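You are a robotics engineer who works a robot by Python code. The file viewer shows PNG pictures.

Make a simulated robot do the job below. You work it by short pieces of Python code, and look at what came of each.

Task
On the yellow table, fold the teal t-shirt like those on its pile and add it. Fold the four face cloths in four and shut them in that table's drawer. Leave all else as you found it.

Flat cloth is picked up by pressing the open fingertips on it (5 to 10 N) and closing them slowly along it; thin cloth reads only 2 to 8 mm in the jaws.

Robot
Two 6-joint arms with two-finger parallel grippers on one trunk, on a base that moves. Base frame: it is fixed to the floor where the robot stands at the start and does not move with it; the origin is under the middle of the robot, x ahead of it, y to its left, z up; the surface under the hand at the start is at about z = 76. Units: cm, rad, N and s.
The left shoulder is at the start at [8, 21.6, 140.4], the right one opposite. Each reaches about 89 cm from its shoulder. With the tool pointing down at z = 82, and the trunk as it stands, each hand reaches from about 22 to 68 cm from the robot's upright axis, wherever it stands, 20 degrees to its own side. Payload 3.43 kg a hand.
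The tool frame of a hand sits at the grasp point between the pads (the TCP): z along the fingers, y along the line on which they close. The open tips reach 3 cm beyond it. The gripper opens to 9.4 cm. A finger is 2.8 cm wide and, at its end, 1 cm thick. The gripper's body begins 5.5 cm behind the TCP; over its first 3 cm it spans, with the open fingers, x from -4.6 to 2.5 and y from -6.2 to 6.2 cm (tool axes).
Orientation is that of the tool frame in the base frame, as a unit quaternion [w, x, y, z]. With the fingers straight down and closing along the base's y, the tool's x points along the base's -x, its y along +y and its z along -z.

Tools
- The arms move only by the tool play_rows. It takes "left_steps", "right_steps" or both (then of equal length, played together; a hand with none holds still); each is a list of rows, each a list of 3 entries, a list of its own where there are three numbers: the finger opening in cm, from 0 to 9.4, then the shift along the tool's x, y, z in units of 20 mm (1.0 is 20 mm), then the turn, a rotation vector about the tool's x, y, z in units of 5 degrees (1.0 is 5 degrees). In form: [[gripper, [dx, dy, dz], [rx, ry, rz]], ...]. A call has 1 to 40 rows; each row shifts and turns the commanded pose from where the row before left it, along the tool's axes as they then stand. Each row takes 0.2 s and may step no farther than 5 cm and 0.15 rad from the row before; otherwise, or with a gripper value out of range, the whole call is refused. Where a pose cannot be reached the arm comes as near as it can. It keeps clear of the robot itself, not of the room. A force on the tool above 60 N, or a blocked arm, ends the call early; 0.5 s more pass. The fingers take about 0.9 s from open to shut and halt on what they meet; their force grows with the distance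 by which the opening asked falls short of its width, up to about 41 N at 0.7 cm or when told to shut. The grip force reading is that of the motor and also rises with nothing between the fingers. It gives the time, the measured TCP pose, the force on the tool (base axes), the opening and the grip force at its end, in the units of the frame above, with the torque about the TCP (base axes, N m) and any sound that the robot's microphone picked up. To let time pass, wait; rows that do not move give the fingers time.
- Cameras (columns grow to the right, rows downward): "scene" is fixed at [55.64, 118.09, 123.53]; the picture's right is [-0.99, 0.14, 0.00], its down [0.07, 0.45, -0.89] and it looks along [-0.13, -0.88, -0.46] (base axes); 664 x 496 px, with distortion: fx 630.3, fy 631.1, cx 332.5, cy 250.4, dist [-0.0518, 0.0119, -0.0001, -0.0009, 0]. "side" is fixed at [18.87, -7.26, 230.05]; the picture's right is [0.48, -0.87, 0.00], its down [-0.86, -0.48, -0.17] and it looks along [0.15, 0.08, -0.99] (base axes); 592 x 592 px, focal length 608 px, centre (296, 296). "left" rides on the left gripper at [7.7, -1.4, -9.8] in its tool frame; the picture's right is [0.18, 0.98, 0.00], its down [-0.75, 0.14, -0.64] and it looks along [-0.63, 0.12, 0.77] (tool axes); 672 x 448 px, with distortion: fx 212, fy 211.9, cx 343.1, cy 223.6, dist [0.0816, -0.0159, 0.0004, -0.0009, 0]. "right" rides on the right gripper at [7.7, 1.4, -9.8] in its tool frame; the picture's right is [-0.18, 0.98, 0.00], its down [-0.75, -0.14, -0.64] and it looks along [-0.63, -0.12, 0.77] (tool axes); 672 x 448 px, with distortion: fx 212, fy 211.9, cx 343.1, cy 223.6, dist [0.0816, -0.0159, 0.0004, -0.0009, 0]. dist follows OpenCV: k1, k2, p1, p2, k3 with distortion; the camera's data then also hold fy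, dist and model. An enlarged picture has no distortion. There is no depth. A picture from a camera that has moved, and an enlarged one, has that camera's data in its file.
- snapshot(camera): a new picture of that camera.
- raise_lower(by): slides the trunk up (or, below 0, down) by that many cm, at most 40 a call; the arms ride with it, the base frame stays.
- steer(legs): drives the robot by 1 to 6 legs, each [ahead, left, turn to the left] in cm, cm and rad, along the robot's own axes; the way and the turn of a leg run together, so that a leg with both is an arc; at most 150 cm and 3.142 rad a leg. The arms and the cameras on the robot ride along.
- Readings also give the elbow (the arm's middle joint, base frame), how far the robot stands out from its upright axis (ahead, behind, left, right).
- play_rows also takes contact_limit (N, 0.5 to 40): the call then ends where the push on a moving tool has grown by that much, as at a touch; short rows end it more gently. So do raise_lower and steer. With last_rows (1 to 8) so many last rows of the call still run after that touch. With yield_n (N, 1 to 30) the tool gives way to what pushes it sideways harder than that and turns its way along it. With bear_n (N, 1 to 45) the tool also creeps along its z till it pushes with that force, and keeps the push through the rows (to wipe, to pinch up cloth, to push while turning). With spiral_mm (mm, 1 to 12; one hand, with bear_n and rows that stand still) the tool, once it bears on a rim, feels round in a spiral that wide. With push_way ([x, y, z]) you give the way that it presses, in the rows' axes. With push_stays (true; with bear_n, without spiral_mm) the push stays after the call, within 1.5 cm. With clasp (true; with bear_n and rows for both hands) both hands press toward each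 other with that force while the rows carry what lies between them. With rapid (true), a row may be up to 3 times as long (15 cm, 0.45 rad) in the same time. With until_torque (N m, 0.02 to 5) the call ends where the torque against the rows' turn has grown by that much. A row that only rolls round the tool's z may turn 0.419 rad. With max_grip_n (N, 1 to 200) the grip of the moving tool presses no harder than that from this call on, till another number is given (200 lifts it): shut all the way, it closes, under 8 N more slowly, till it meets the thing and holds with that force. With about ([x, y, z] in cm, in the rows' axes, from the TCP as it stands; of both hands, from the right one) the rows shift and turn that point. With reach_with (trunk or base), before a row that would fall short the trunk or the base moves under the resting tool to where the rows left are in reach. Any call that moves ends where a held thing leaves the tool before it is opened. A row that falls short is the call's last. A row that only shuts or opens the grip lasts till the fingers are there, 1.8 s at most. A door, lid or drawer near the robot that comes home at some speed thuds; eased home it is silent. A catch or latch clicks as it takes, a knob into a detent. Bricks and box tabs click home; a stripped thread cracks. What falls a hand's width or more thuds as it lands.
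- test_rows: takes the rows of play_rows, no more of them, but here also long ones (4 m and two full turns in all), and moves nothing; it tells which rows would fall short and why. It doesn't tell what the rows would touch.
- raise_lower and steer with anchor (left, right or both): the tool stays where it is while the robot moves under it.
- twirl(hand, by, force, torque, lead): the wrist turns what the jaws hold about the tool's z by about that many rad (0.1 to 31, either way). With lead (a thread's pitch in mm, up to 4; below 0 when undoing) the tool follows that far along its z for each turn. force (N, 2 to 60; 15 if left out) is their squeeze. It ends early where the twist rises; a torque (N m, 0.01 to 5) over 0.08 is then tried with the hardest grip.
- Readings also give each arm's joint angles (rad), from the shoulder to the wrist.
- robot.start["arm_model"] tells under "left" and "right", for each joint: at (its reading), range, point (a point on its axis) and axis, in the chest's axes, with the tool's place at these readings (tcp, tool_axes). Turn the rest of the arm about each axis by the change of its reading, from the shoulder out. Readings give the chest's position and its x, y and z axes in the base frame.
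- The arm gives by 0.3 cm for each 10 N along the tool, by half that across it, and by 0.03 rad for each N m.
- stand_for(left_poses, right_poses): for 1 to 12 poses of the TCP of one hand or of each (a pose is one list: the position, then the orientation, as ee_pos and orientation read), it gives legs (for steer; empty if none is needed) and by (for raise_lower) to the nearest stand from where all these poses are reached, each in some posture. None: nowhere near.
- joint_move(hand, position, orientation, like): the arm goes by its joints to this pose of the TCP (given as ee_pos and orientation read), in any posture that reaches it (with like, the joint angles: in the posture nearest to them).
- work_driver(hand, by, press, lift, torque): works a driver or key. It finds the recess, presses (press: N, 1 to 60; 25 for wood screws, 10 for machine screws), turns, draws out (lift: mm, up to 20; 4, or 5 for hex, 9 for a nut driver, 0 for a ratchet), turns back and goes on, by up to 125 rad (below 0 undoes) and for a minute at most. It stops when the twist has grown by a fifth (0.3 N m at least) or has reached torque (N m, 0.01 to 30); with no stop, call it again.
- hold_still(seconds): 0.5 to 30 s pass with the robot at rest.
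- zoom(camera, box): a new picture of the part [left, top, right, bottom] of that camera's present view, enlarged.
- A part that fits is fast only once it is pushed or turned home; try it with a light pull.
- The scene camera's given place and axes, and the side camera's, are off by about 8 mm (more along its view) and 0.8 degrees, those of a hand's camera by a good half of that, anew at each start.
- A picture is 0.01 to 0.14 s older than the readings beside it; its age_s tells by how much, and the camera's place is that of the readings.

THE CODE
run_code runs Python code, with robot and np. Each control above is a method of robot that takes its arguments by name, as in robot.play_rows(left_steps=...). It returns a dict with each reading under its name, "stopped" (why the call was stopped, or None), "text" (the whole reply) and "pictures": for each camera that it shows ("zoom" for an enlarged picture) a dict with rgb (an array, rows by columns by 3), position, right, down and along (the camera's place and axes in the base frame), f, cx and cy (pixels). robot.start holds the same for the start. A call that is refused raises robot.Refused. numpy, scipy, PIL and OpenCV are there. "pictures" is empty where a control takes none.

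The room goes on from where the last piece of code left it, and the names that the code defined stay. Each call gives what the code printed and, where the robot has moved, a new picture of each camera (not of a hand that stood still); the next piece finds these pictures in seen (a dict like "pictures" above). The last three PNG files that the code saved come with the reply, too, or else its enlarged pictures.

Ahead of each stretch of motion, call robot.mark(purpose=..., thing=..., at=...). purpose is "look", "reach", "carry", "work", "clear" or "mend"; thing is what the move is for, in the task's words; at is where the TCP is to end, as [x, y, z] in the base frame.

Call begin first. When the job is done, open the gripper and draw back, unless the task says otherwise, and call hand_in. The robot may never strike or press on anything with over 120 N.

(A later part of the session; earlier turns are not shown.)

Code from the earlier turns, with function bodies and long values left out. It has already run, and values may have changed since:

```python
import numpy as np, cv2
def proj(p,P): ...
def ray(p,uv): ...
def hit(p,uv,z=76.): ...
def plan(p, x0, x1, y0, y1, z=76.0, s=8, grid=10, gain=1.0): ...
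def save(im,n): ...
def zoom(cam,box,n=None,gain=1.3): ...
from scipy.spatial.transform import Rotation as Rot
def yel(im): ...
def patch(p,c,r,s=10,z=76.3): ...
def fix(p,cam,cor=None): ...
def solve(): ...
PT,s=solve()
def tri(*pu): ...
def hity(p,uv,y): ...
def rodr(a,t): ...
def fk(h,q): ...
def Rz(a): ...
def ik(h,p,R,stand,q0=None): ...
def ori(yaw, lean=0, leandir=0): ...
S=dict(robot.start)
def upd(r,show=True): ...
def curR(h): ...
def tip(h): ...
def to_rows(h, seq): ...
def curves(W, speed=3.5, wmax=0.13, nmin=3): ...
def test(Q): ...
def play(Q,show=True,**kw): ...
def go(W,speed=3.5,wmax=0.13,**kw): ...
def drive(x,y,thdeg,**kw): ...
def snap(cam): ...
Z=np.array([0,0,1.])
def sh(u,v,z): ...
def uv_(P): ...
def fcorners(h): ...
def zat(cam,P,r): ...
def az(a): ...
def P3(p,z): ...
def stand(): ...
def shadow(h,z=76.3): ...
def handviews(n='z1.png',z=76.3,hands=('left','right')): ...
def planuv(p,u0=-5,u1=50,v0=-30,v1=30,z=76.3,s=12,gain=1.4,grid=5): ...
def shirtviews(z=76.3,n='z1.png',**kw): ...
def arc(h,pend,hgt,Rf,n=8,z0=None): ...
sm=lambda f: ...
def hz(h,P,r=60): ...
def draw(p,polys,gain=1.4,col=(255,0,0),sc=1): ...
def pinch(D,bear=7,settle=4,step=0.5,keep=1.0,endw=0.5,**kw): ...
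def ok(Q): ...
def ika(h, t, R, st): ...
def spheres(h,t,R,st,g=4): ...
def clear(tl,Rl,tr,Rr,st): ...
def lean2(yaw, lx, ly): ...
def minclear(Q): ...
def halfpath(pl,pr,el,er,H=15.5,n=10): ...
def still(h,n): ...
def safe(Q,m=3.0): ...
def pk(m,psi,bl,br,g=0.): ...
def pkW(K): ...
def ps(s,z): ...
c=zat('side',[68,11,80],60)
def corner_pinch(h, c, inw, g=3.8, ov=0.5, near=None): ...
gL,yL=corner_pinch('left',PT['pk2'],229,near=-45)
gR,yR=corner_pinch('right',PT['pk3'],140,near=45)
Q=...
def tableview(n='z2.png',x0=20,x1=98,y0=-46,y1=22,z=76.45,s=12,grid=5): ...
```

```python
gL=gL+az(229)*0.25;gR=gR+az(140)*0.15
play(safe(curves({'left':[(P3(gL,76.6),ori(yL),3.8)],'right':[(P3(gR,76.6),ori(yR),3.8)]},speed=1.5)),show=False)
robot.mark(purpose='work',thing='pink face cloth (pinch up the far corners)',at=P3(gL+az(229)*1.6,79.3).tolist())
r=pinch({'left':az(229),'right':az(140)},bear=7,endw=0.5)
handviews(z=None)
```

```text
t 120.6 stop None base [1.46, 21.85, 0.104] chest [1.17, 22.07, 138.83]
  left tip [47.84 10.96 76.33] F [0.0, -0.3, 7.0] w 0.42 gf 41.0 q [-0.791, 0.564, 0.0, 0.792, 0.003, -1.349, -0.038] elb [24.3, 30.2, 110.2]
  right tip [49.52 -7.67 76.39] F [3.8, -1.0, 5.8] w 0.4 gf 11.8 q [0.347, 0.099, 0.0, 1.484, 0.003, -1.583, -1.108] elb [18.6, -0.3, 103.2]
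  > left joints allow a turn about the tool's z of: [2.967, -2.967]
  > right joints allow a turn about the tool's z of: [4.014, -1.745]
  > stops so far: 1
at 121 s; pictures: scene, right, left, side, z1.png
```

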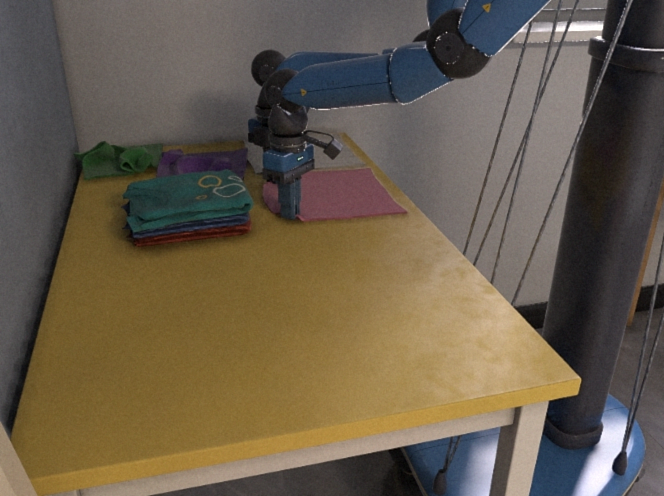

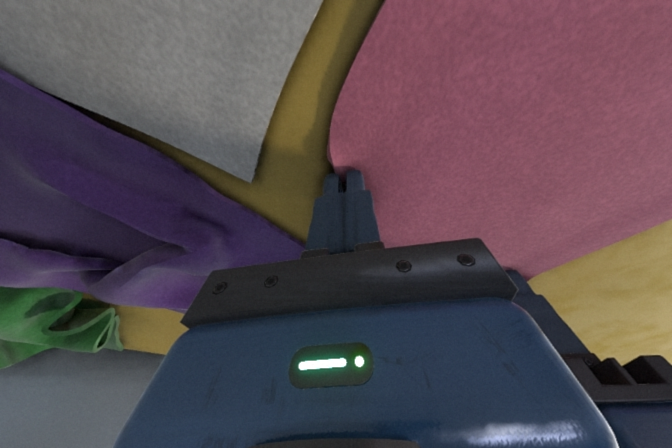

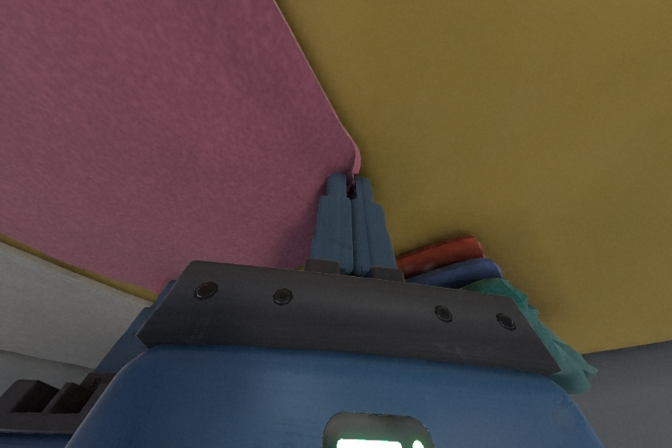

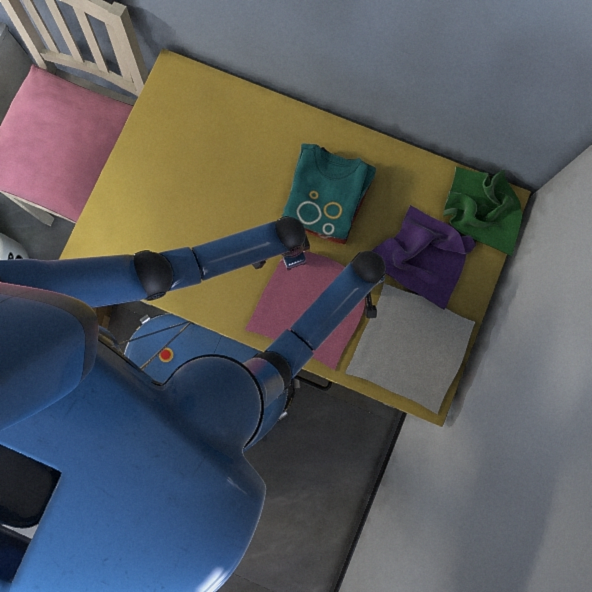

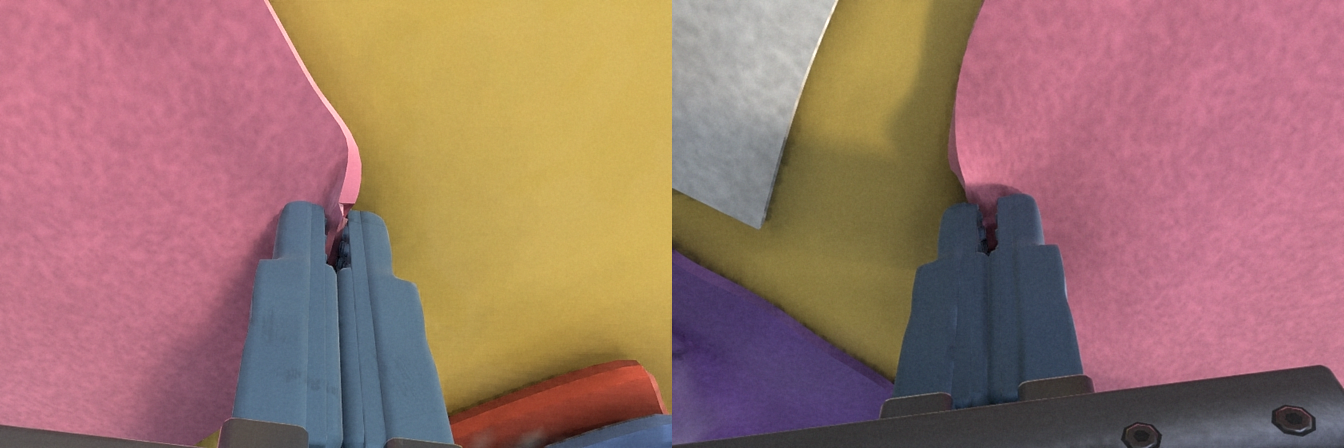

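```python
nL=np.array([26.1,12.2,0]);nR=np.array([28.2,-12.4,0])
eL=P3(nL+az(-41)*4.5,77.5);eR=P3(nR+az(49)*4.5,77.5)
print(np.linalg.norm(eL-eR),np.linalg.norm(tip('left')-tip('right')))
Q=curves({'left':arc('left',eL,8.0,lambda f:ori(yL-90*sm(f),6*np.sin(np.pi*f),-30)),'right':arc('right',eR,8.0,lambda f:ori(yR+90*sm(f),6*np.sin(np.pi*f),0))},speed=2.2,wmax=0.12)
print(minclear(Q));safe(Q)
robot.mark(purpose='work',thing='pink face cloth (first fold)',at=(eL+3*Z).tolist())
play(Q);handviews(z=None);tableview(x0=20,x1=60,y0=-20,y1=20,s=18)
save(draw(zat('scene',[33,0,78],55),[],gain=1.6),'z3.png')
```

```text
18.326519977941533 18.699112162027934
[7.2 7.4 8.  8.6 8.3 8.2 8.  7.9 7.9 7.9 8.  8.2 8.4 7.5 6.9 6.6 6.5]
Traceback (most recent call last):
  File "code54", line 6, in <module>
    print(minclear(Q));safe(Q)
                       ~~~~^^^
  File "code45", line 5, in safe
    return ok(Q)
  File "code26", line 5, in ok
    if 'every row is in reach' not in r['text']: raise RuntimeError(r['text'])
                                                 ^^^^^^^^^^^^^^^^^^^^^^^^^^^^^
RuntimeError: left hand would fall short: row 11, 12, 13, 14, 15 (row 11: the arm would meet the robot's body; short by 1.3 cm and 0.105 rad; no clear posture reaches the last pose from here; it does with the base -10.0 cm ahead and 0.0 to the left; it does with the tool turned by [-0.192, 0.175, 0.0] rad about the base axes; with reach_with the robot looks for a place from which the rows are in reach)
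right hand would fall short: row 12, 13, 14, 15 (row 12: the arm would meet the robot's body; short by 0.6 cm and 0.052 rad; no clear posture reaches the last pose from here; it does with the base -7.1 cm ahead and 7.1 to the left; it does with the tool turned by [-0.209, 0.175, 0.0] rad about the base axes; with reach_with the robot looks for a place from which the rows are in reach)
at 121 s; pictures: scene, side
```

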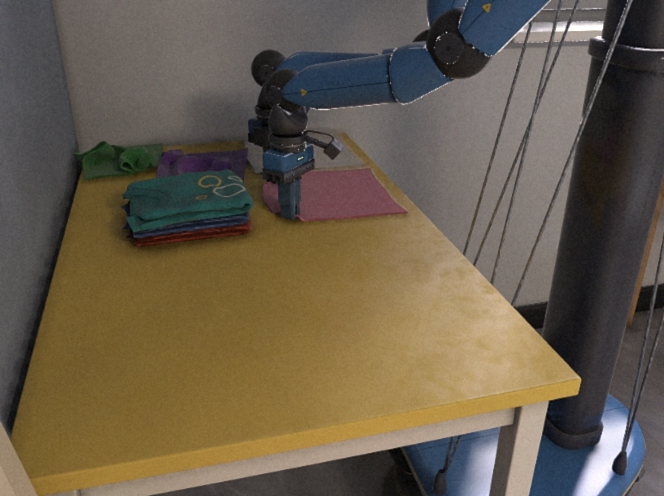

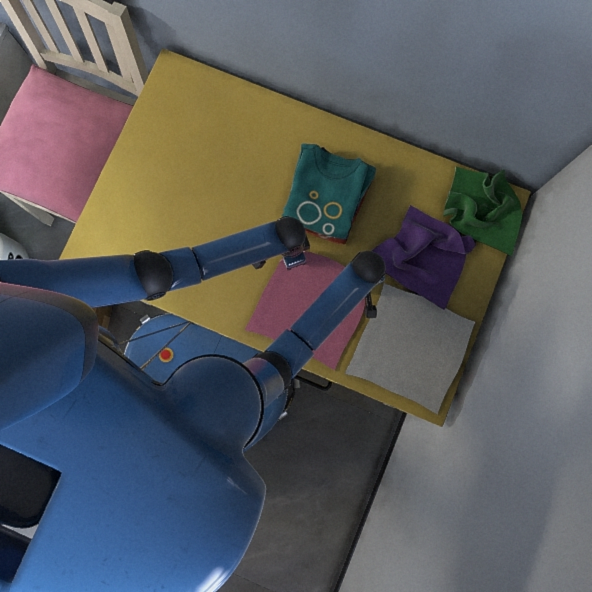

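```python
aL=arc('left',eL,8.0,lambda f:ori(yL-90*sm(f),6*np.sin(np.pi*f),-30));aR=arc('right',eR,8.0,lambda f:ori(yR+90*sm(f),6*np.sin(np.pi*f),0))
robot.mark(purpose='work',thing='pink face cloth (first fold)',at=(eL+3*Z).tolist())
play(safe(curves({'left':aL[:3],'right':aR[:3]},speed=2.2,wmax=0.12)),show=False)
drive(-2,-3,6.2,anchor='both')
Q=curves({'left':aL[3:],'right':aR[3:]},speed=2.2,wmax=0.12)
print(minclear(Q));safe(Q)
play(Q);handviews(z=None);tableview(x0=20,x1=60,y0=-20,y1=20,s=18)
save(draw(zat('scene',[33,0,78],55),[],gain=1.6),'z3.png')
```

```text
t 128.1 stop None base [-1.77, -2.71, 0.111] chest [-2.05, -2.6, 138.83]
  left tip [42.1  10.57 83.76] F [-0.7, -2.1, 0.0] w 0.4 gf 41.0 q [-0.328, 0.061, 0.0, 1.761, 0.026, -1.733, -0.988] elb [9.2, 18.4, 102.9]
  right tip [43.78 -7.89 83.82] F [1.2, -1.3, 1.4] w 0.33 gf 9.5 q [-0.319, 0.033, 0.0, 1.794, -0.042, -1.738, -0.951] elb [12.7, -21.1, 102.7]
  > stops so far: 1
[8.  7.9 7.9 7.9 7.9 8.1 8.2 8.4 7.5 6.9 6.6 6.5]
t 131.0 stop None base [-1.77, -2.72, 0.111] chest [-2.11, -2.67, 138.83]
  left tip [29.47  9.23 77.49] F [0.1, 0.4, 1.4] w 0.37 gf 41.2 q [-0.494, -0.209, 0.0, 1.847, 0.0, -1.634, -1.908] elb [-0.2, 21.1, 102.6]
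  right tip [31.12 -9.09 77.48] F [1.4, -1.3, 2.3] w 0.29 gf 7.5 q [-0.44, -0.243, 0.0, 1.874, 0.002, -1.628, -1.894] elb [3.9, -25.9, 102.8]
  > left joints allow a turn about the tool's z of: [1.047, -4.887]
  > right joints allow a turn about the tool's z of: [4.887, -1.047]
  > stops so far: 1
at 131 s; pictures: scene, right, left, side, z1.png, z2.png, z3.png
```

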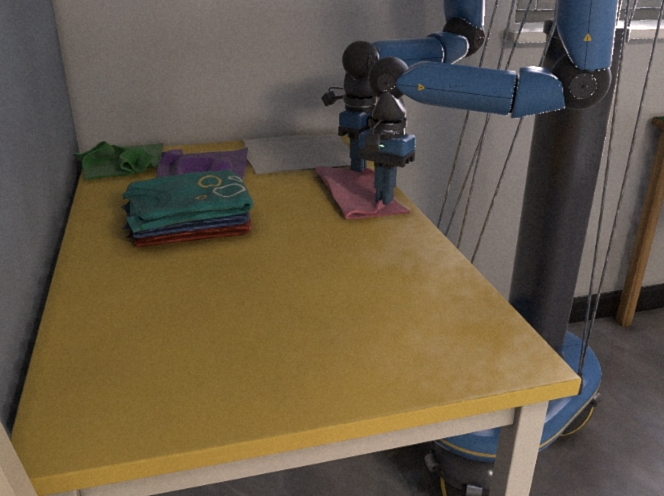

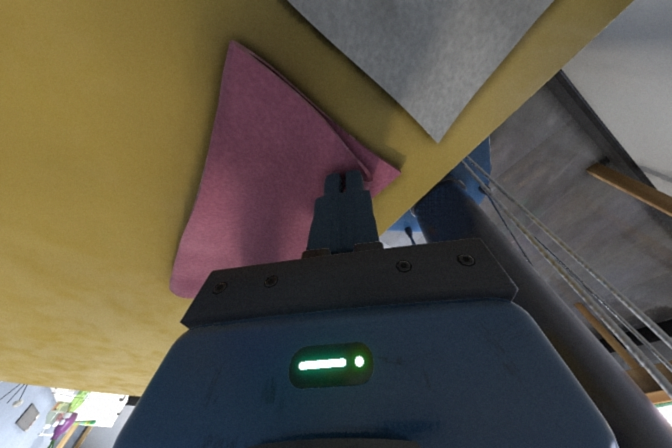

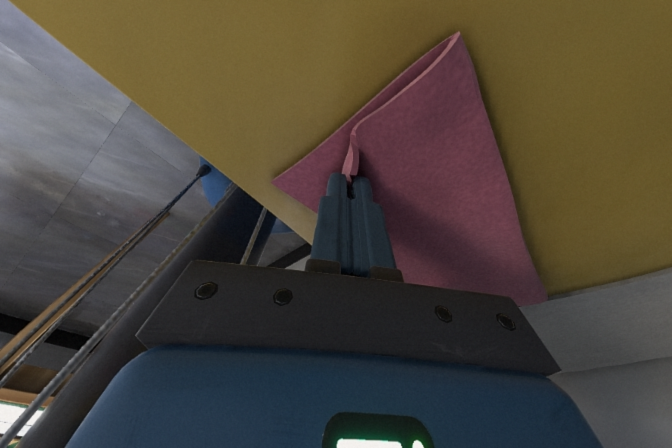

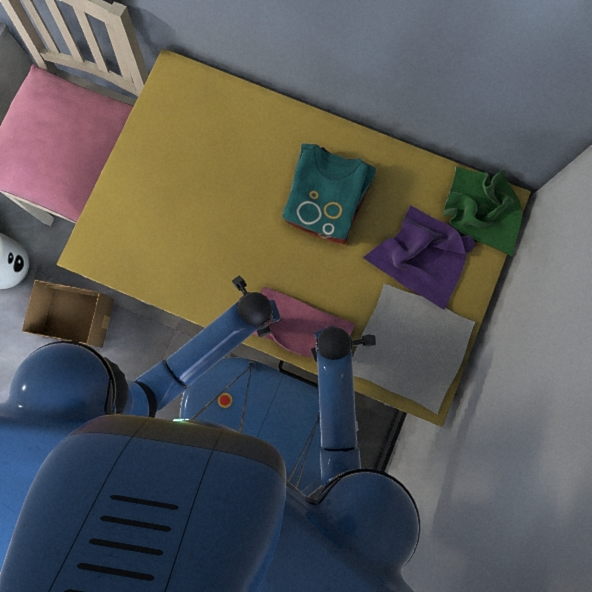

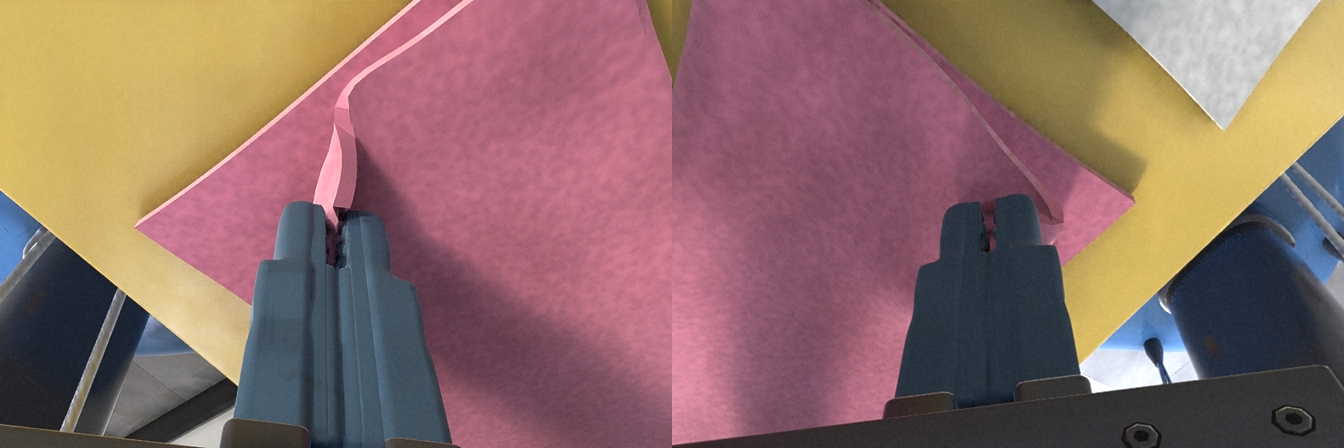

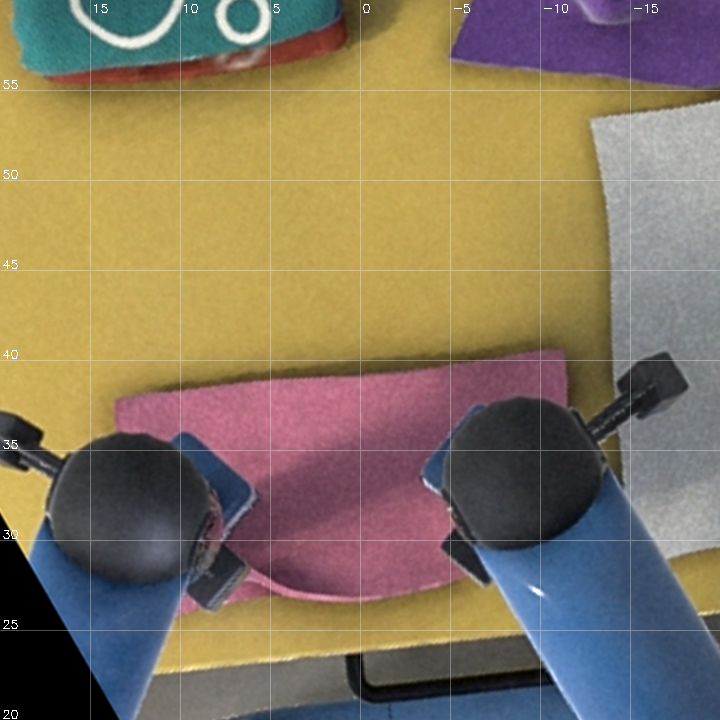

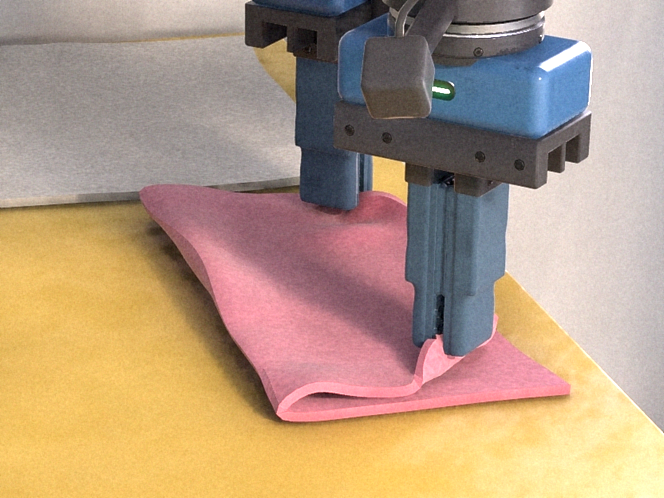

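```python
def release(D,g=4.4,sweep=4.5,dz=0.0,speed=0.9):
    W={}
    for h,d in D.items():
        t=tip(h);R=curR(h);W[h]=[(t+d*(g/2-0.3),R,g),(t+d*(g/2-0.3+sweep)+Z*dz,R,g)]
    return play(safe(curves(W,speed=speed)))
robot.mark(purpose='clear',thing='pink face cloth',at=(tip('left')+az(139)*6+3*Z).tolist())
release({'left':az(139),'right':az(229)},dz=-0.1)
handviews(z=None);tableview(x0=20,x1=60,y0=-20,y1=20,s=18)
save(draw(zat('scene',[33,0,78],55),[],gain=1.6),'z3.png')
```

```text
t 133.3 stop None base [-1.77, -2.72, 0.111] chest [-2.09, -2.66, 138.83]
  left tip [24.63 13.37 77.48] F [0.8, -0.5, 0.8] w 4.36 gf 0.3 q [-0.4, -0.375, 0.0, 1.976, 0.0, -1.597, -1.998] elb [-6.0, 22.5, 103.8]
  right tip [ 26.9  -13.88  77.45] F [1.2, -0.7, 1.0] w 4.4 gf 0.0 q [-0.349, -0.41, 0.0, 1.998, 0.002, -1.585, -1.983] elb [-1.6, -28.1, 104.1]
  > left joints allow a turn about the tool's z of: [0.873, -4.887]
  > right joints allow a turn about the tool's z of: [4.887, -0.873]
  > stops so far: 1
at 133 s; pictures: scene, right, left, side, z1.png, z2.png, z3.png
```

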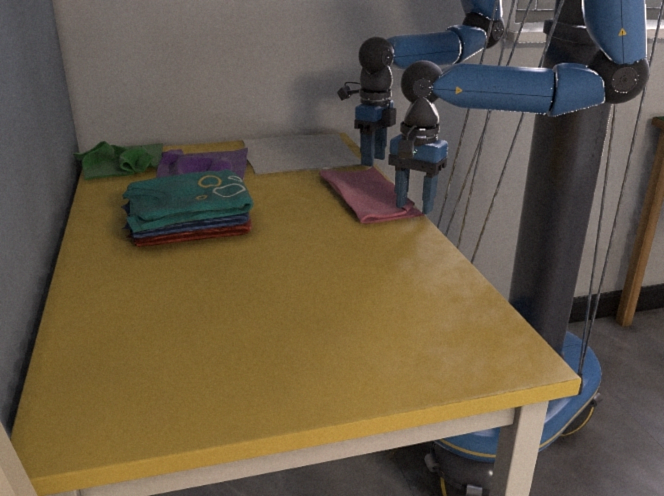

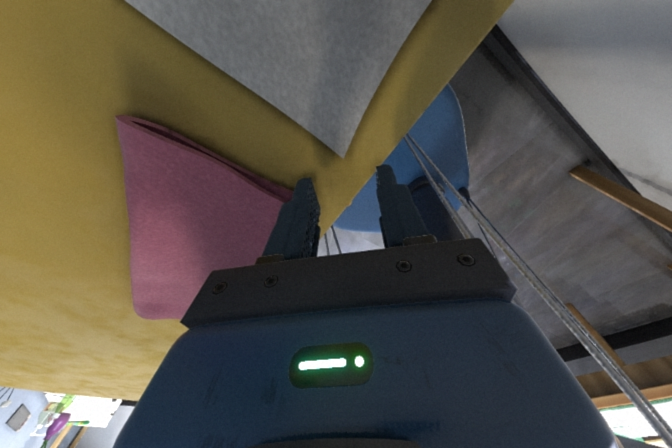

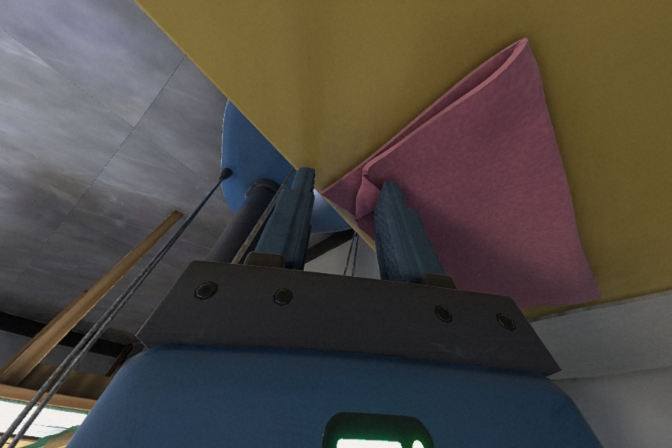

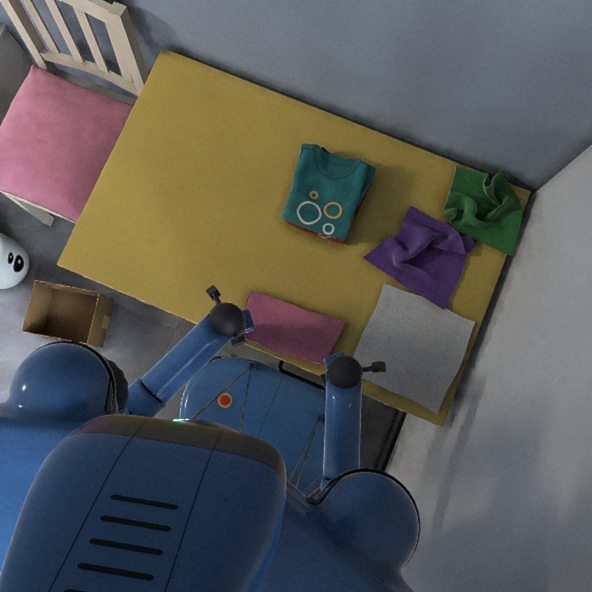

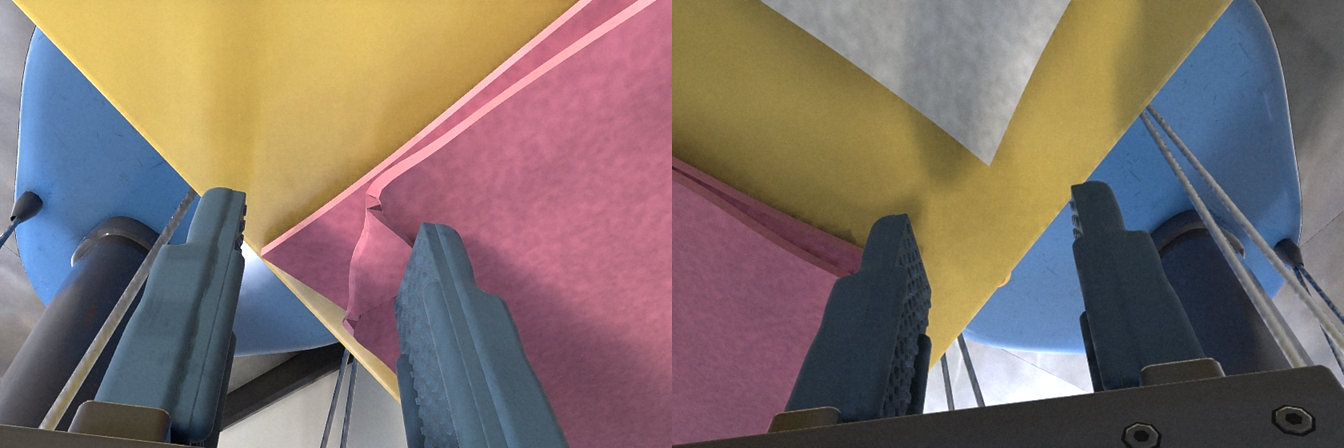

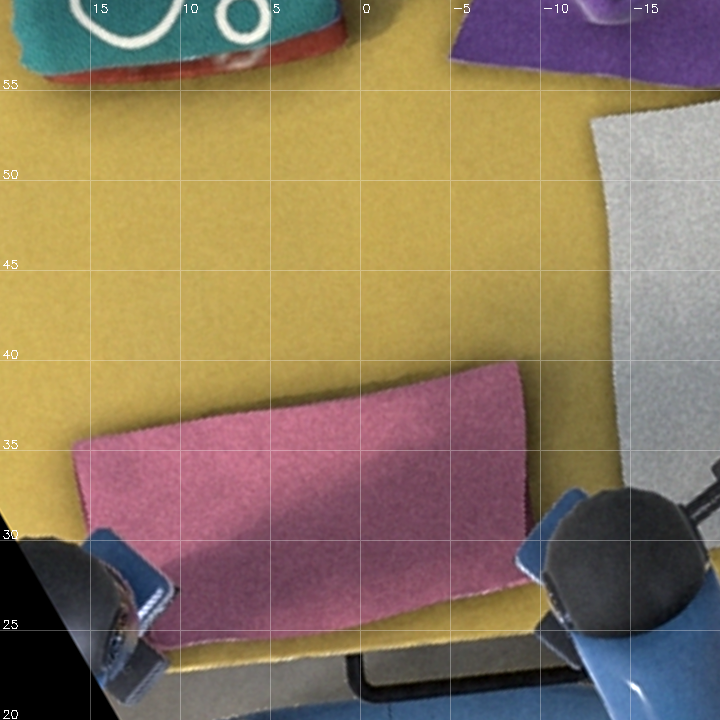

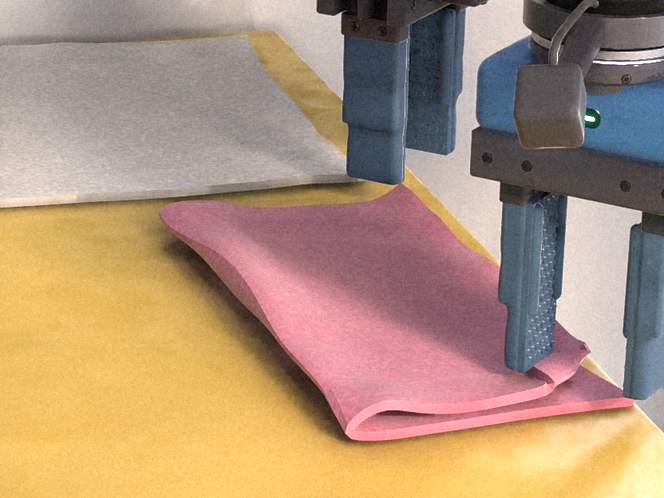

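```python
a=zat('scene',[25,12,77],22);l=hz('left',[24.5,13,77],45)
save(draw(a,[],gain=1.6),'z1.png');save(draw(l,[],gain=1.8),'z2.png')
```

```text
at 133 s; pictures: z1.png, z2.png
```

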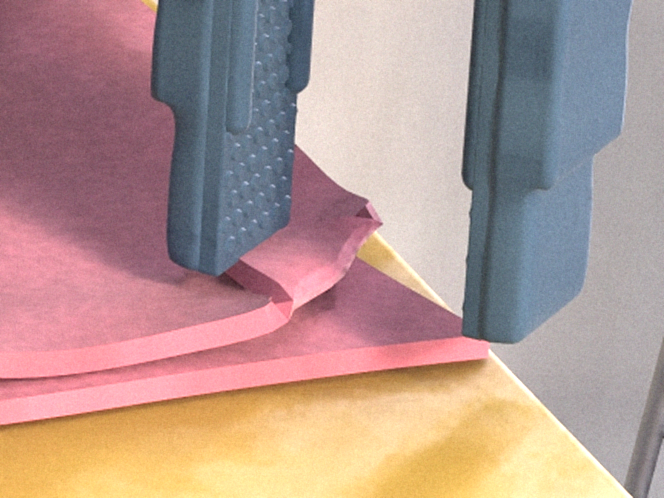

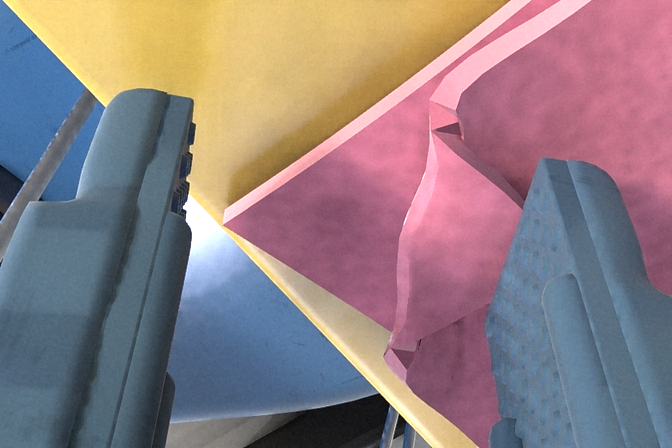

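```python
def wallgap(h,t,R,g=4):
    A,_,_=spheres(h,t,R,stand(),g);n=az(96.15);d0=np.array([23.4,-44.9,0])@n
    return float((A[:,:3]@n-A[:,3]-d0).min())
AT=6.15
gL=np.array([53.75,-15.7,0])-az(5)*1.65;gR=np.array([55.5,-34.0,0])-az(3)*1.65
RL=ori(-85);RR=ori(-87)
Q=curves({'left':[(tip('left')+Z*3.5,curR('left'),4.4),(np.array([40,0,83.]),ori(-105),3.8),(P3(gL,81)+np.array([-1,1,0]),ori(-88),3.8),(P3(gL,78.3),RL,3.8)],
 'right':[(tip('right')+Z*3.5,ori(125),4.4),(np.array([42,-23,83.]),ori(20),3.8),(P3(gR,81)+np.array([-1,2,0]),ori(-80),3.8),(P3(gR,78.3),RR,3.8)]},speed=3.5,wmax=0.14)
print(minclear(Q),np.round([wallgap('right',a,b) for a,b,c in Q['right']],1))
```

```text
[15.7 16.  16.4 16.4 16.2 16.  15.8 15.6 15.4 15.3 14.8 13.9 13.  12.2
 11.5 10.9 10.4  9.8  9.2  8.7  8.3  7.4  5.8  4.3  2.9  1.8  1.1  0.8
  1.   1.8  2.2] [14.4 14.3 14.3 14.5 14.9 15.4 16.  16.6 16.8 16.4 16.2 16.  15.9 15.3
 14.1 13.1 12.2 11.4 10.8 10.3  9.8  9.4  9.   8.7  8.3  7.5  6.3  5.1
  3.8  2.5  1.9]
at 133 s; pictures: none, as the robot has not moved
```

```python
gL=np.array([53.6,-14.7,0])-az(5)*1.65
Q=curves({'left':[(tip('left')+Z*3.5,curR('left'),4.4),(np.array([38,3,83.]),ori(-105),3.8),(P3(gL,81)+np.array([-1.5,3.5,0]),ori(-88),3.8),(P3(gL,78.3),RL,3.8)],
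 'right':[(tip('right')+Z*3.5,ori(115),4.4),(np.array([42,-25,83.]),ori(15),3.8),(P3(gR,81)+np.array([-1,1.2,0]),ori(-78),3.8),(P3(gR,78.3),RR,3.8)]},speed=3.5,wmax=0.14)
print(minclear(Q))
robot.mark(purpose='reach',thing='grey face cloth (far edge)',at=P3(gR,81.3).tolist())
play(safe(Q,2.8));handviews(z=76.35);tableview(x0=20,x1=62,y0=-46,y1=20,s=14)
save(draw(zat('scene',[28,10,77],35),[],gain=1.6),'z3.png')
```

```text
[15.7 16.  16.4 16.4 16.3 16.4 16.5 16.8 17.1 17.5 17.7 17.4 17.1 16.8
 16.5 16.2 15.9 15.6 15.4 15.2 14.8 13.3 11.9 10.5  9.1  7.9  6.7  5.7
  4.6  3.6  3.2]
Traceback (most recent call last):
  File "code59", line 7, in <module>
    play(safe(Q,2.8));handviews(z=76.35);tableview(x0=20,x1=62,y0=-46,y1=20,s=14)
         ~~~~^^^^^^^
  File "code45", line 5, in safe
    return ok(Q)
  File "code26", line 5, in ok
    if 'every row is in reach' not in r['text']: raise RuntimeError(r['text'])
                                                 ^^^^^^^^^^^^^^^^^^^^^^^^^^^^^
RuntimeError: left hand would fall short: row 30, 31 (row 30: the arm is stretched; short by 1.0 cm and 0.017 rad; the last pose is in reach with the trunk moved by -15.0 cm; with reach_with the robot looks for a place from which the rows are in reach)
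at 133 s; pictures: scene, side
```

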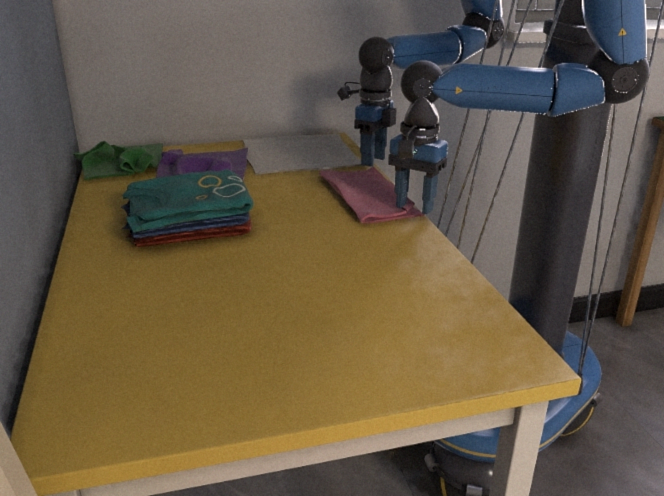

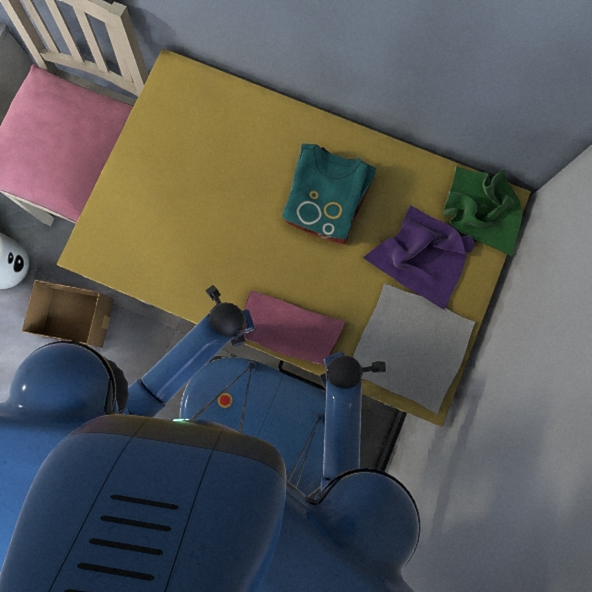

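```python
def pose7(t,R):
    x,y,z,w=Rot.from_matrix(R).as_quat();return [*map(float,np.array(t)-3*R[:,2]),float(w),float(x),float(y),float(z)]
r=robot.stand_for(left_poses=[pose7(P3(gL,76.3),RL),pose7([41,-15.5,85],RL),pose7([32,-16.4,77.5],RL),pose7([28,-16.6,77.5],RL)],right_poses=[pose7(P3(gR,76.3),RR),pose7([43,-35,85],RR),pose7([34,-35.8,77.5],RR),pose7([30,-36,77.5],RR)])
print(r['text'])
```

```text
legs: [[7.5, -7.5, 0.0], [0.0, 0.0, -0.262]]
by: 0.0
at 133 s; pictures: scene, side
```

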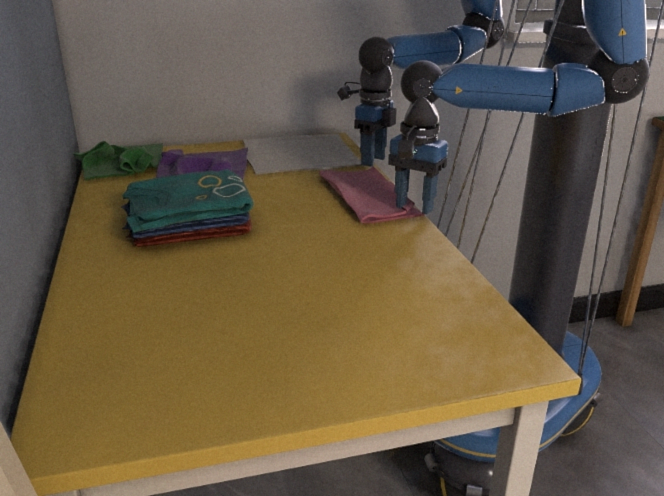

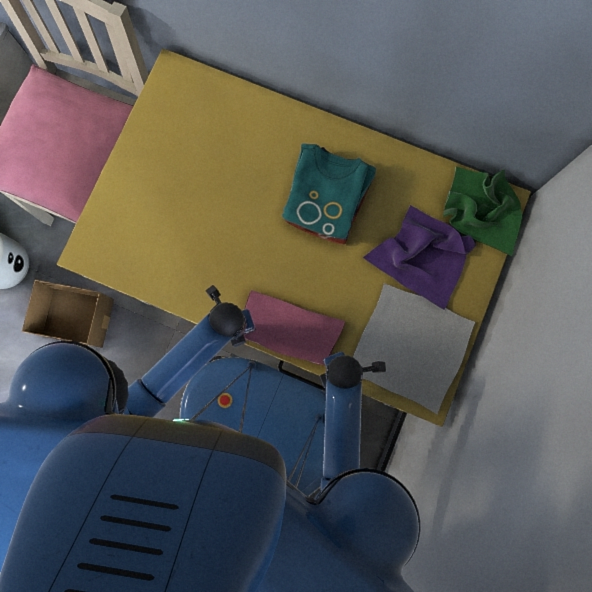

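```python
def vtest(stn,W):
    bx,by,th,_=stand();T=Rz(th-np.radians(stn[2]));kw={}
    for h,w in W.items():
        seq=[(np.array([bx,by,0])+T@(np.array(t,float)-np.array([stn[0],stn[1],0])),T@R,4.) for t,R in w]
        kw[h+'_steps']=to_rows(h,seq)
    return robot.test_rows(**kw)['text'][:260]
for stn in[(-2,-2.7,6.3),(-2,-9,3),(-2,-9,-5),(-1,-10,0),(-4,-10,0)]:
    print(stn,vtest(stn,{'left':[([38,5,83],RL),([41,-15.5,85],RL),([35,-16.2,82],RL),([32,-16.4,77.5],RL),([28,-16.6,77.5],RL)]}))
    print('    ',vtest(stn,{'right':[([38,-25,83],ori(20)),([43,-35,85],RR),([34,-35.8,77.5],RR),([30,-36,77.5],RR)]}))
```

```text
(-2, -2.7, 6.3) left hand would fall short: row 3, 4, 5 (row 3: the arm would meet the other arm; short by 3.0 cm and 0.0 rad; no clear posture reaches the last pose from here; it does with the base -7.1 cm ahead and -7.1 to the left; with reach_with the robot looks for a pla
     right hand would fall short: row 4 (row 4: the arm would meet the robot's body; short by 0.5 cm and 0.0 rad; the last pose is in reach with the trunk moved by 5.0 cm; with reach_with the robot looks for a place from which the rows are in reach)
(-2, -9, 3) left hand would fall short: row 5 (row 5: the arm would meet the other arm; short by 4.1 cm and 0.0 rad; no clear posture reaches the last pose from here; it does with the base -10.0 cm ahead and 0.0 to the left; it does with the tool turned by [-0.035, 0.262,
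     every row is in reach
(-2, -9, -5) every row is in reach
     every row is in reach
(-1, -10, 0) left hand would fall short: row 5 (row 5: the arm would meet the other arm; short by 0.6 cm and 0.0 rad; no clear posture reaches the last pose from here; it does with the base -10.0 cm ahead and 0.0 to the left; it does with the tool turned by [-0.052, 0.262,
     every row is in reach
(-4, -10, 0) every row is in reach
     every row is in reach
at 133 s; pictures: scene, side
```

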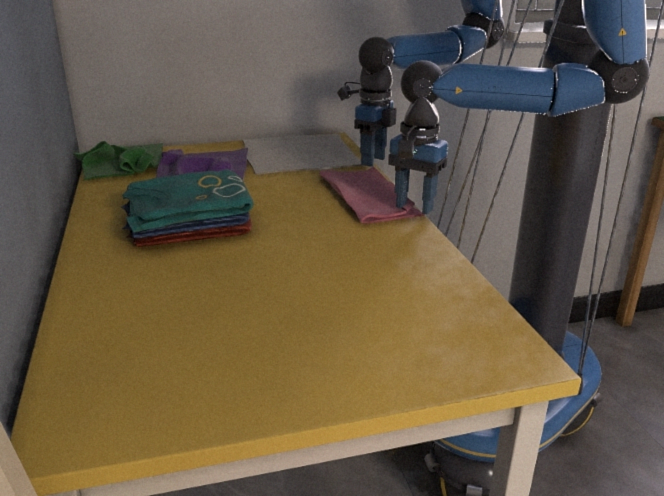

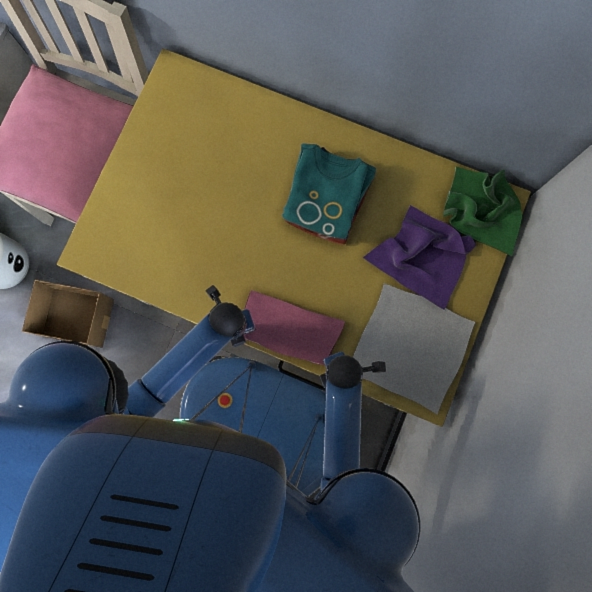

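```python
def pre(stn,t,R):
    bx,by,th=S['robot x, y, heading'];T=Rz(th-np.radians(stn[2]))
    return np.array([bx,by,0])+T@(np.array(t,float)-np.array([stn[0],stn[1],0])),T@R
stn=(-1,-9.5,-2)
a=pre(stn,P3(gL,82)+np.array([-2,4,0]),ori(-88));b=pre(stn,P3(gR,82)+np.array([-2,2.5,0]),ori(-80))
Q=curves({'left':[(tip('left')+Z*3.5,curR('left'),4.4),(np.array([38,9,83.]),ori(-105),3.8),(*a,3.8)],
 'right':[(tip('right')+Z*3.5,ori(115),4.4),(np.array([40,-17,83.]),ori(20),3.8),(*b,3.8)]},speed=3.5,wmax=0.14)
robot.mark(purpose='reach',thing='grey face cloth (far edge)',at=P3(gR,81.3).tolist())
play(safe(Q),show=False)
drive(*stn)
play(safe(curves({'left':[(P3(gL,78.3),RL,3.8)],'right':[(P3(gR,78.3),RR,3.8)]},speed=2.5),2.5))
handviews(z=76.35);tableview(x0=20,x1=62,y0=-46,y1=20,s=14)
save(draw(zat('scene',[28,10,77],35),[],gain=1.6),'z3.png')
```

```text
t 141.4 stop None base [-1.59, -10.13, -0.035] chest [-1.31, -9.84, 138.83]
  left tip [ 49.95 -11.19  81.85] F [-0.4, -0.2, 0.4] w 3.76 gf 0.0 q [-0.457, 0.367, 0.0, 1.29, -0.002, -1.665, -1.049] elb [21.9, 4.0, 106.3]
  right tip [ 51.81 -31.94  81.84] F [-0.3, -1.8, 1.1] w 3.81 gf 0.1 q [-0.026, 0.293, 0.0, 1.401, -0.002, -1.696, 1.391] elb [19.9, -31.5, 105.2]
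  > stops so far: 1
t 142.9 stop None base [-1.59, -10.13, -0.035] chest [-1.31, -9.47, 138.83]
  left tip [ 51.93 -14.62  78.33] F [-1.5, 0.3, 0.0] w 3.76 gf 0.1 q [-0.501, 0.492, 0.0, 0.979, -0.002, -1.468, -0.946] elb [25.0, 1.3, 108.7]
  right tip [ 53.87 -33.91  78.38] F [0.7, -0.5, 1.1] w 3.81 gf 0.1 q [0.017, 0.365, 0.0, 1.185, -0.002, -1.55, 1.463] elb [22.3, -32.2, 106.3]
  > left joints allow a turn about the tool's z of: [1.92, -3.84]
  > right joints allow a turn about the tool's z of: [1.396, -4.363]
  > stops so far: 1
at 143 s; pictures: scene, right, left, side, z1.png, z2.png, z3.png
```

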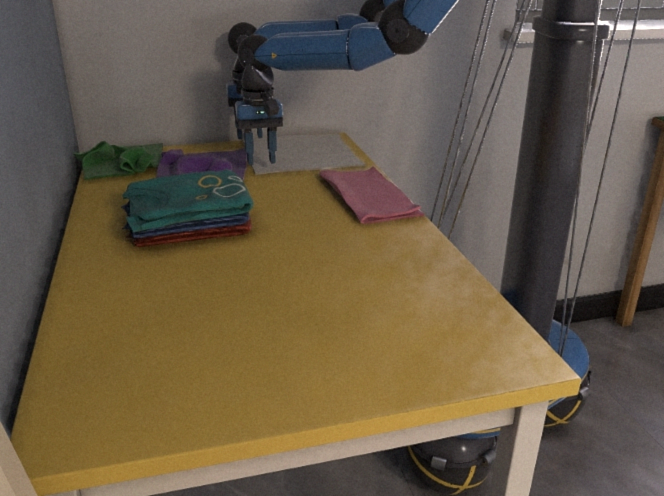

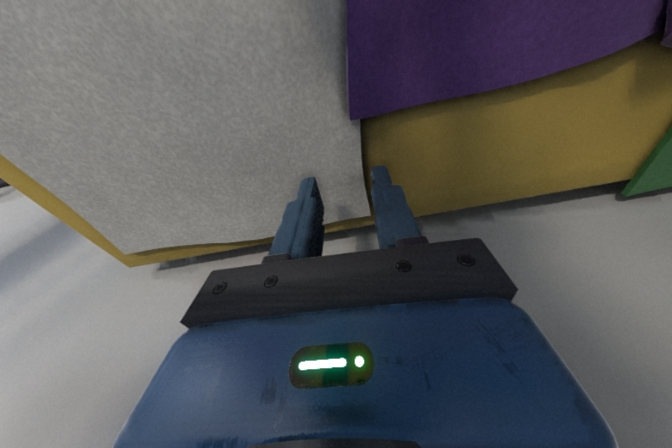

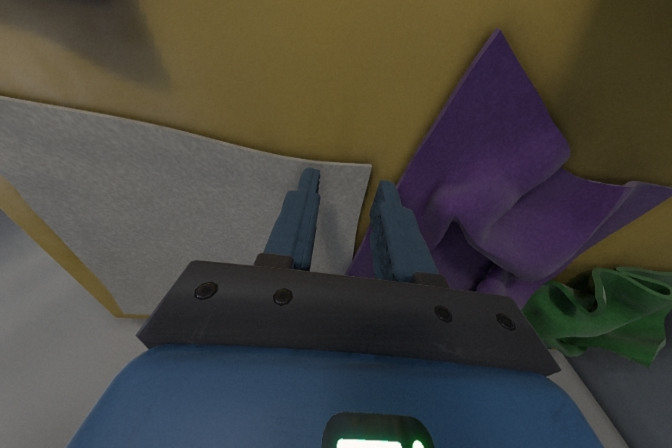

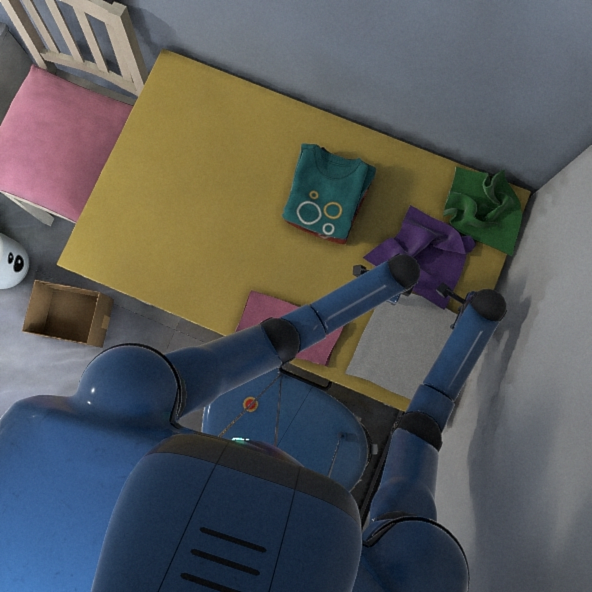

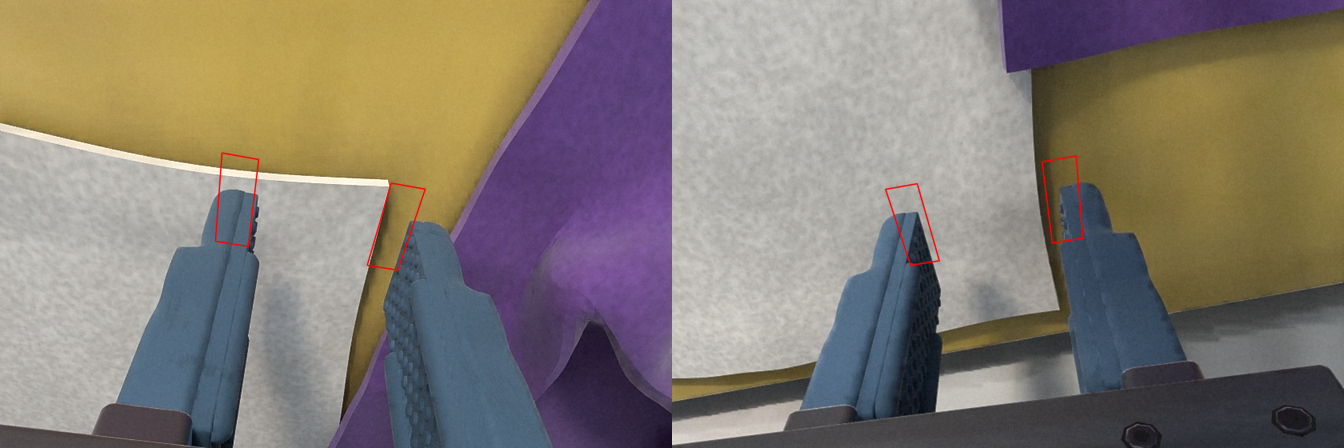

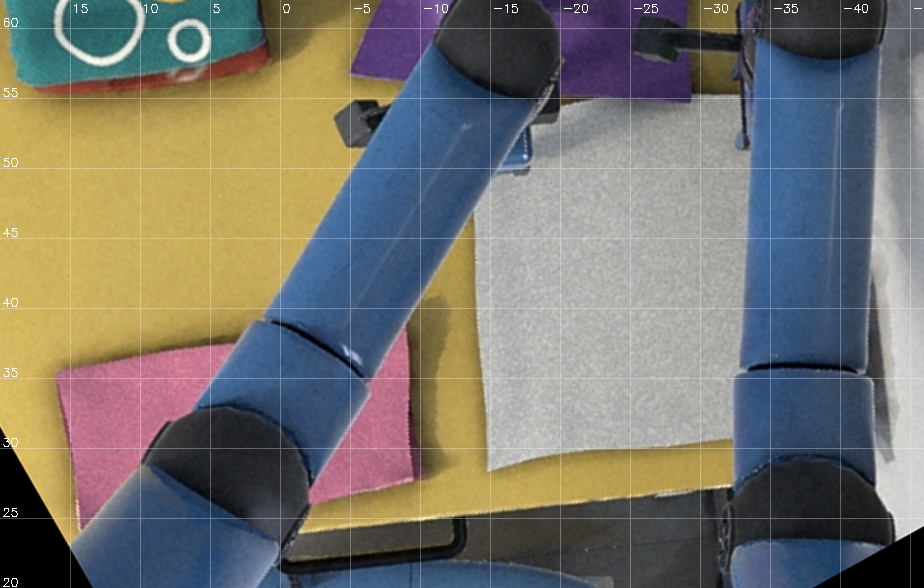

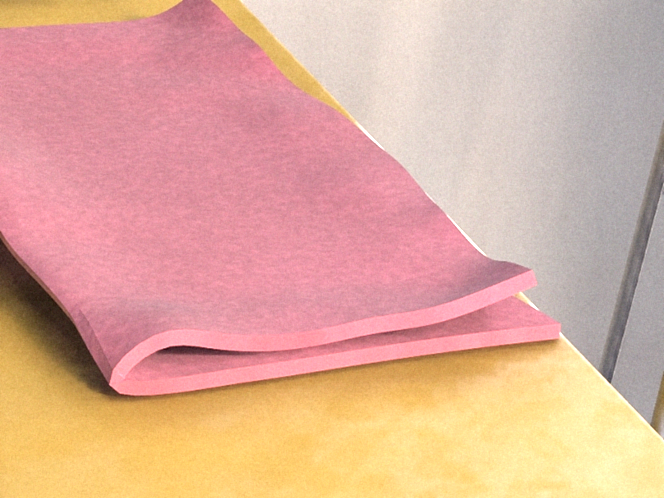

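```python
gL2=P3(tip('left'),0)-az(5)*0.5+np.array([0,-0.2,0]);gR2=P3(tip('right'),0)-az(3)*0.55
RL=ori(-85,1.5,185);RR=ori(-87,1.5,183)
play(safe(curves({'left':[(P3(gL2,76.6),RL,3.8)],'right':[(P3(gR2,76.6),RR,3.8)]},speed=1.5),2.5),show=False)
robot.mark(purpose='work',thing='grey face cloth (pinch up the far edge)',at=P3(gR2-az(3)*1.6,79.3).tolist())
r=pinch({'left':az(185),'right':az(183)},bear=7,endw=0.5)
handviews(z=None)
for h in('left','right'): save(plan(snap(h),24,60,-44,-8,z=76.35,s=16,grid=5,gain=1.5),'p_%s.png'%h)
```

```text
t 146.9 stop None base [-1.59, -10.13, -0.035] chest [-1.39, -9.48, 138.83]
  left tip [ 50.01 -15.19  76.39] F [2.8, -0.7, 5.7] w 0.4 gf 12.6 q [-0.518, 0.482, 0.0, 0.934, 0.021, -1.435, -0.929] elb [24.5, 1.2, 108.4]
  right tip [ 51.79 -33.89  76.4 ] F [1.3, 0.1, 6.3] w 0.42 gf 40.6 q [0.019, 0.323, 0.0, 1.182, -0.003, -1.527, 1.466] elb [20.9, -32.2, 105.7]
  > left joints allow a turn about the tool's z of: [1.92, -3.84]
  > right joints allow a turn about the tool's z of: [1.396, -4.363]
  > stops so far: 1
at 147 s; pictures: scene, right, left, side, z1.png, p_left.png, p_right.png
```

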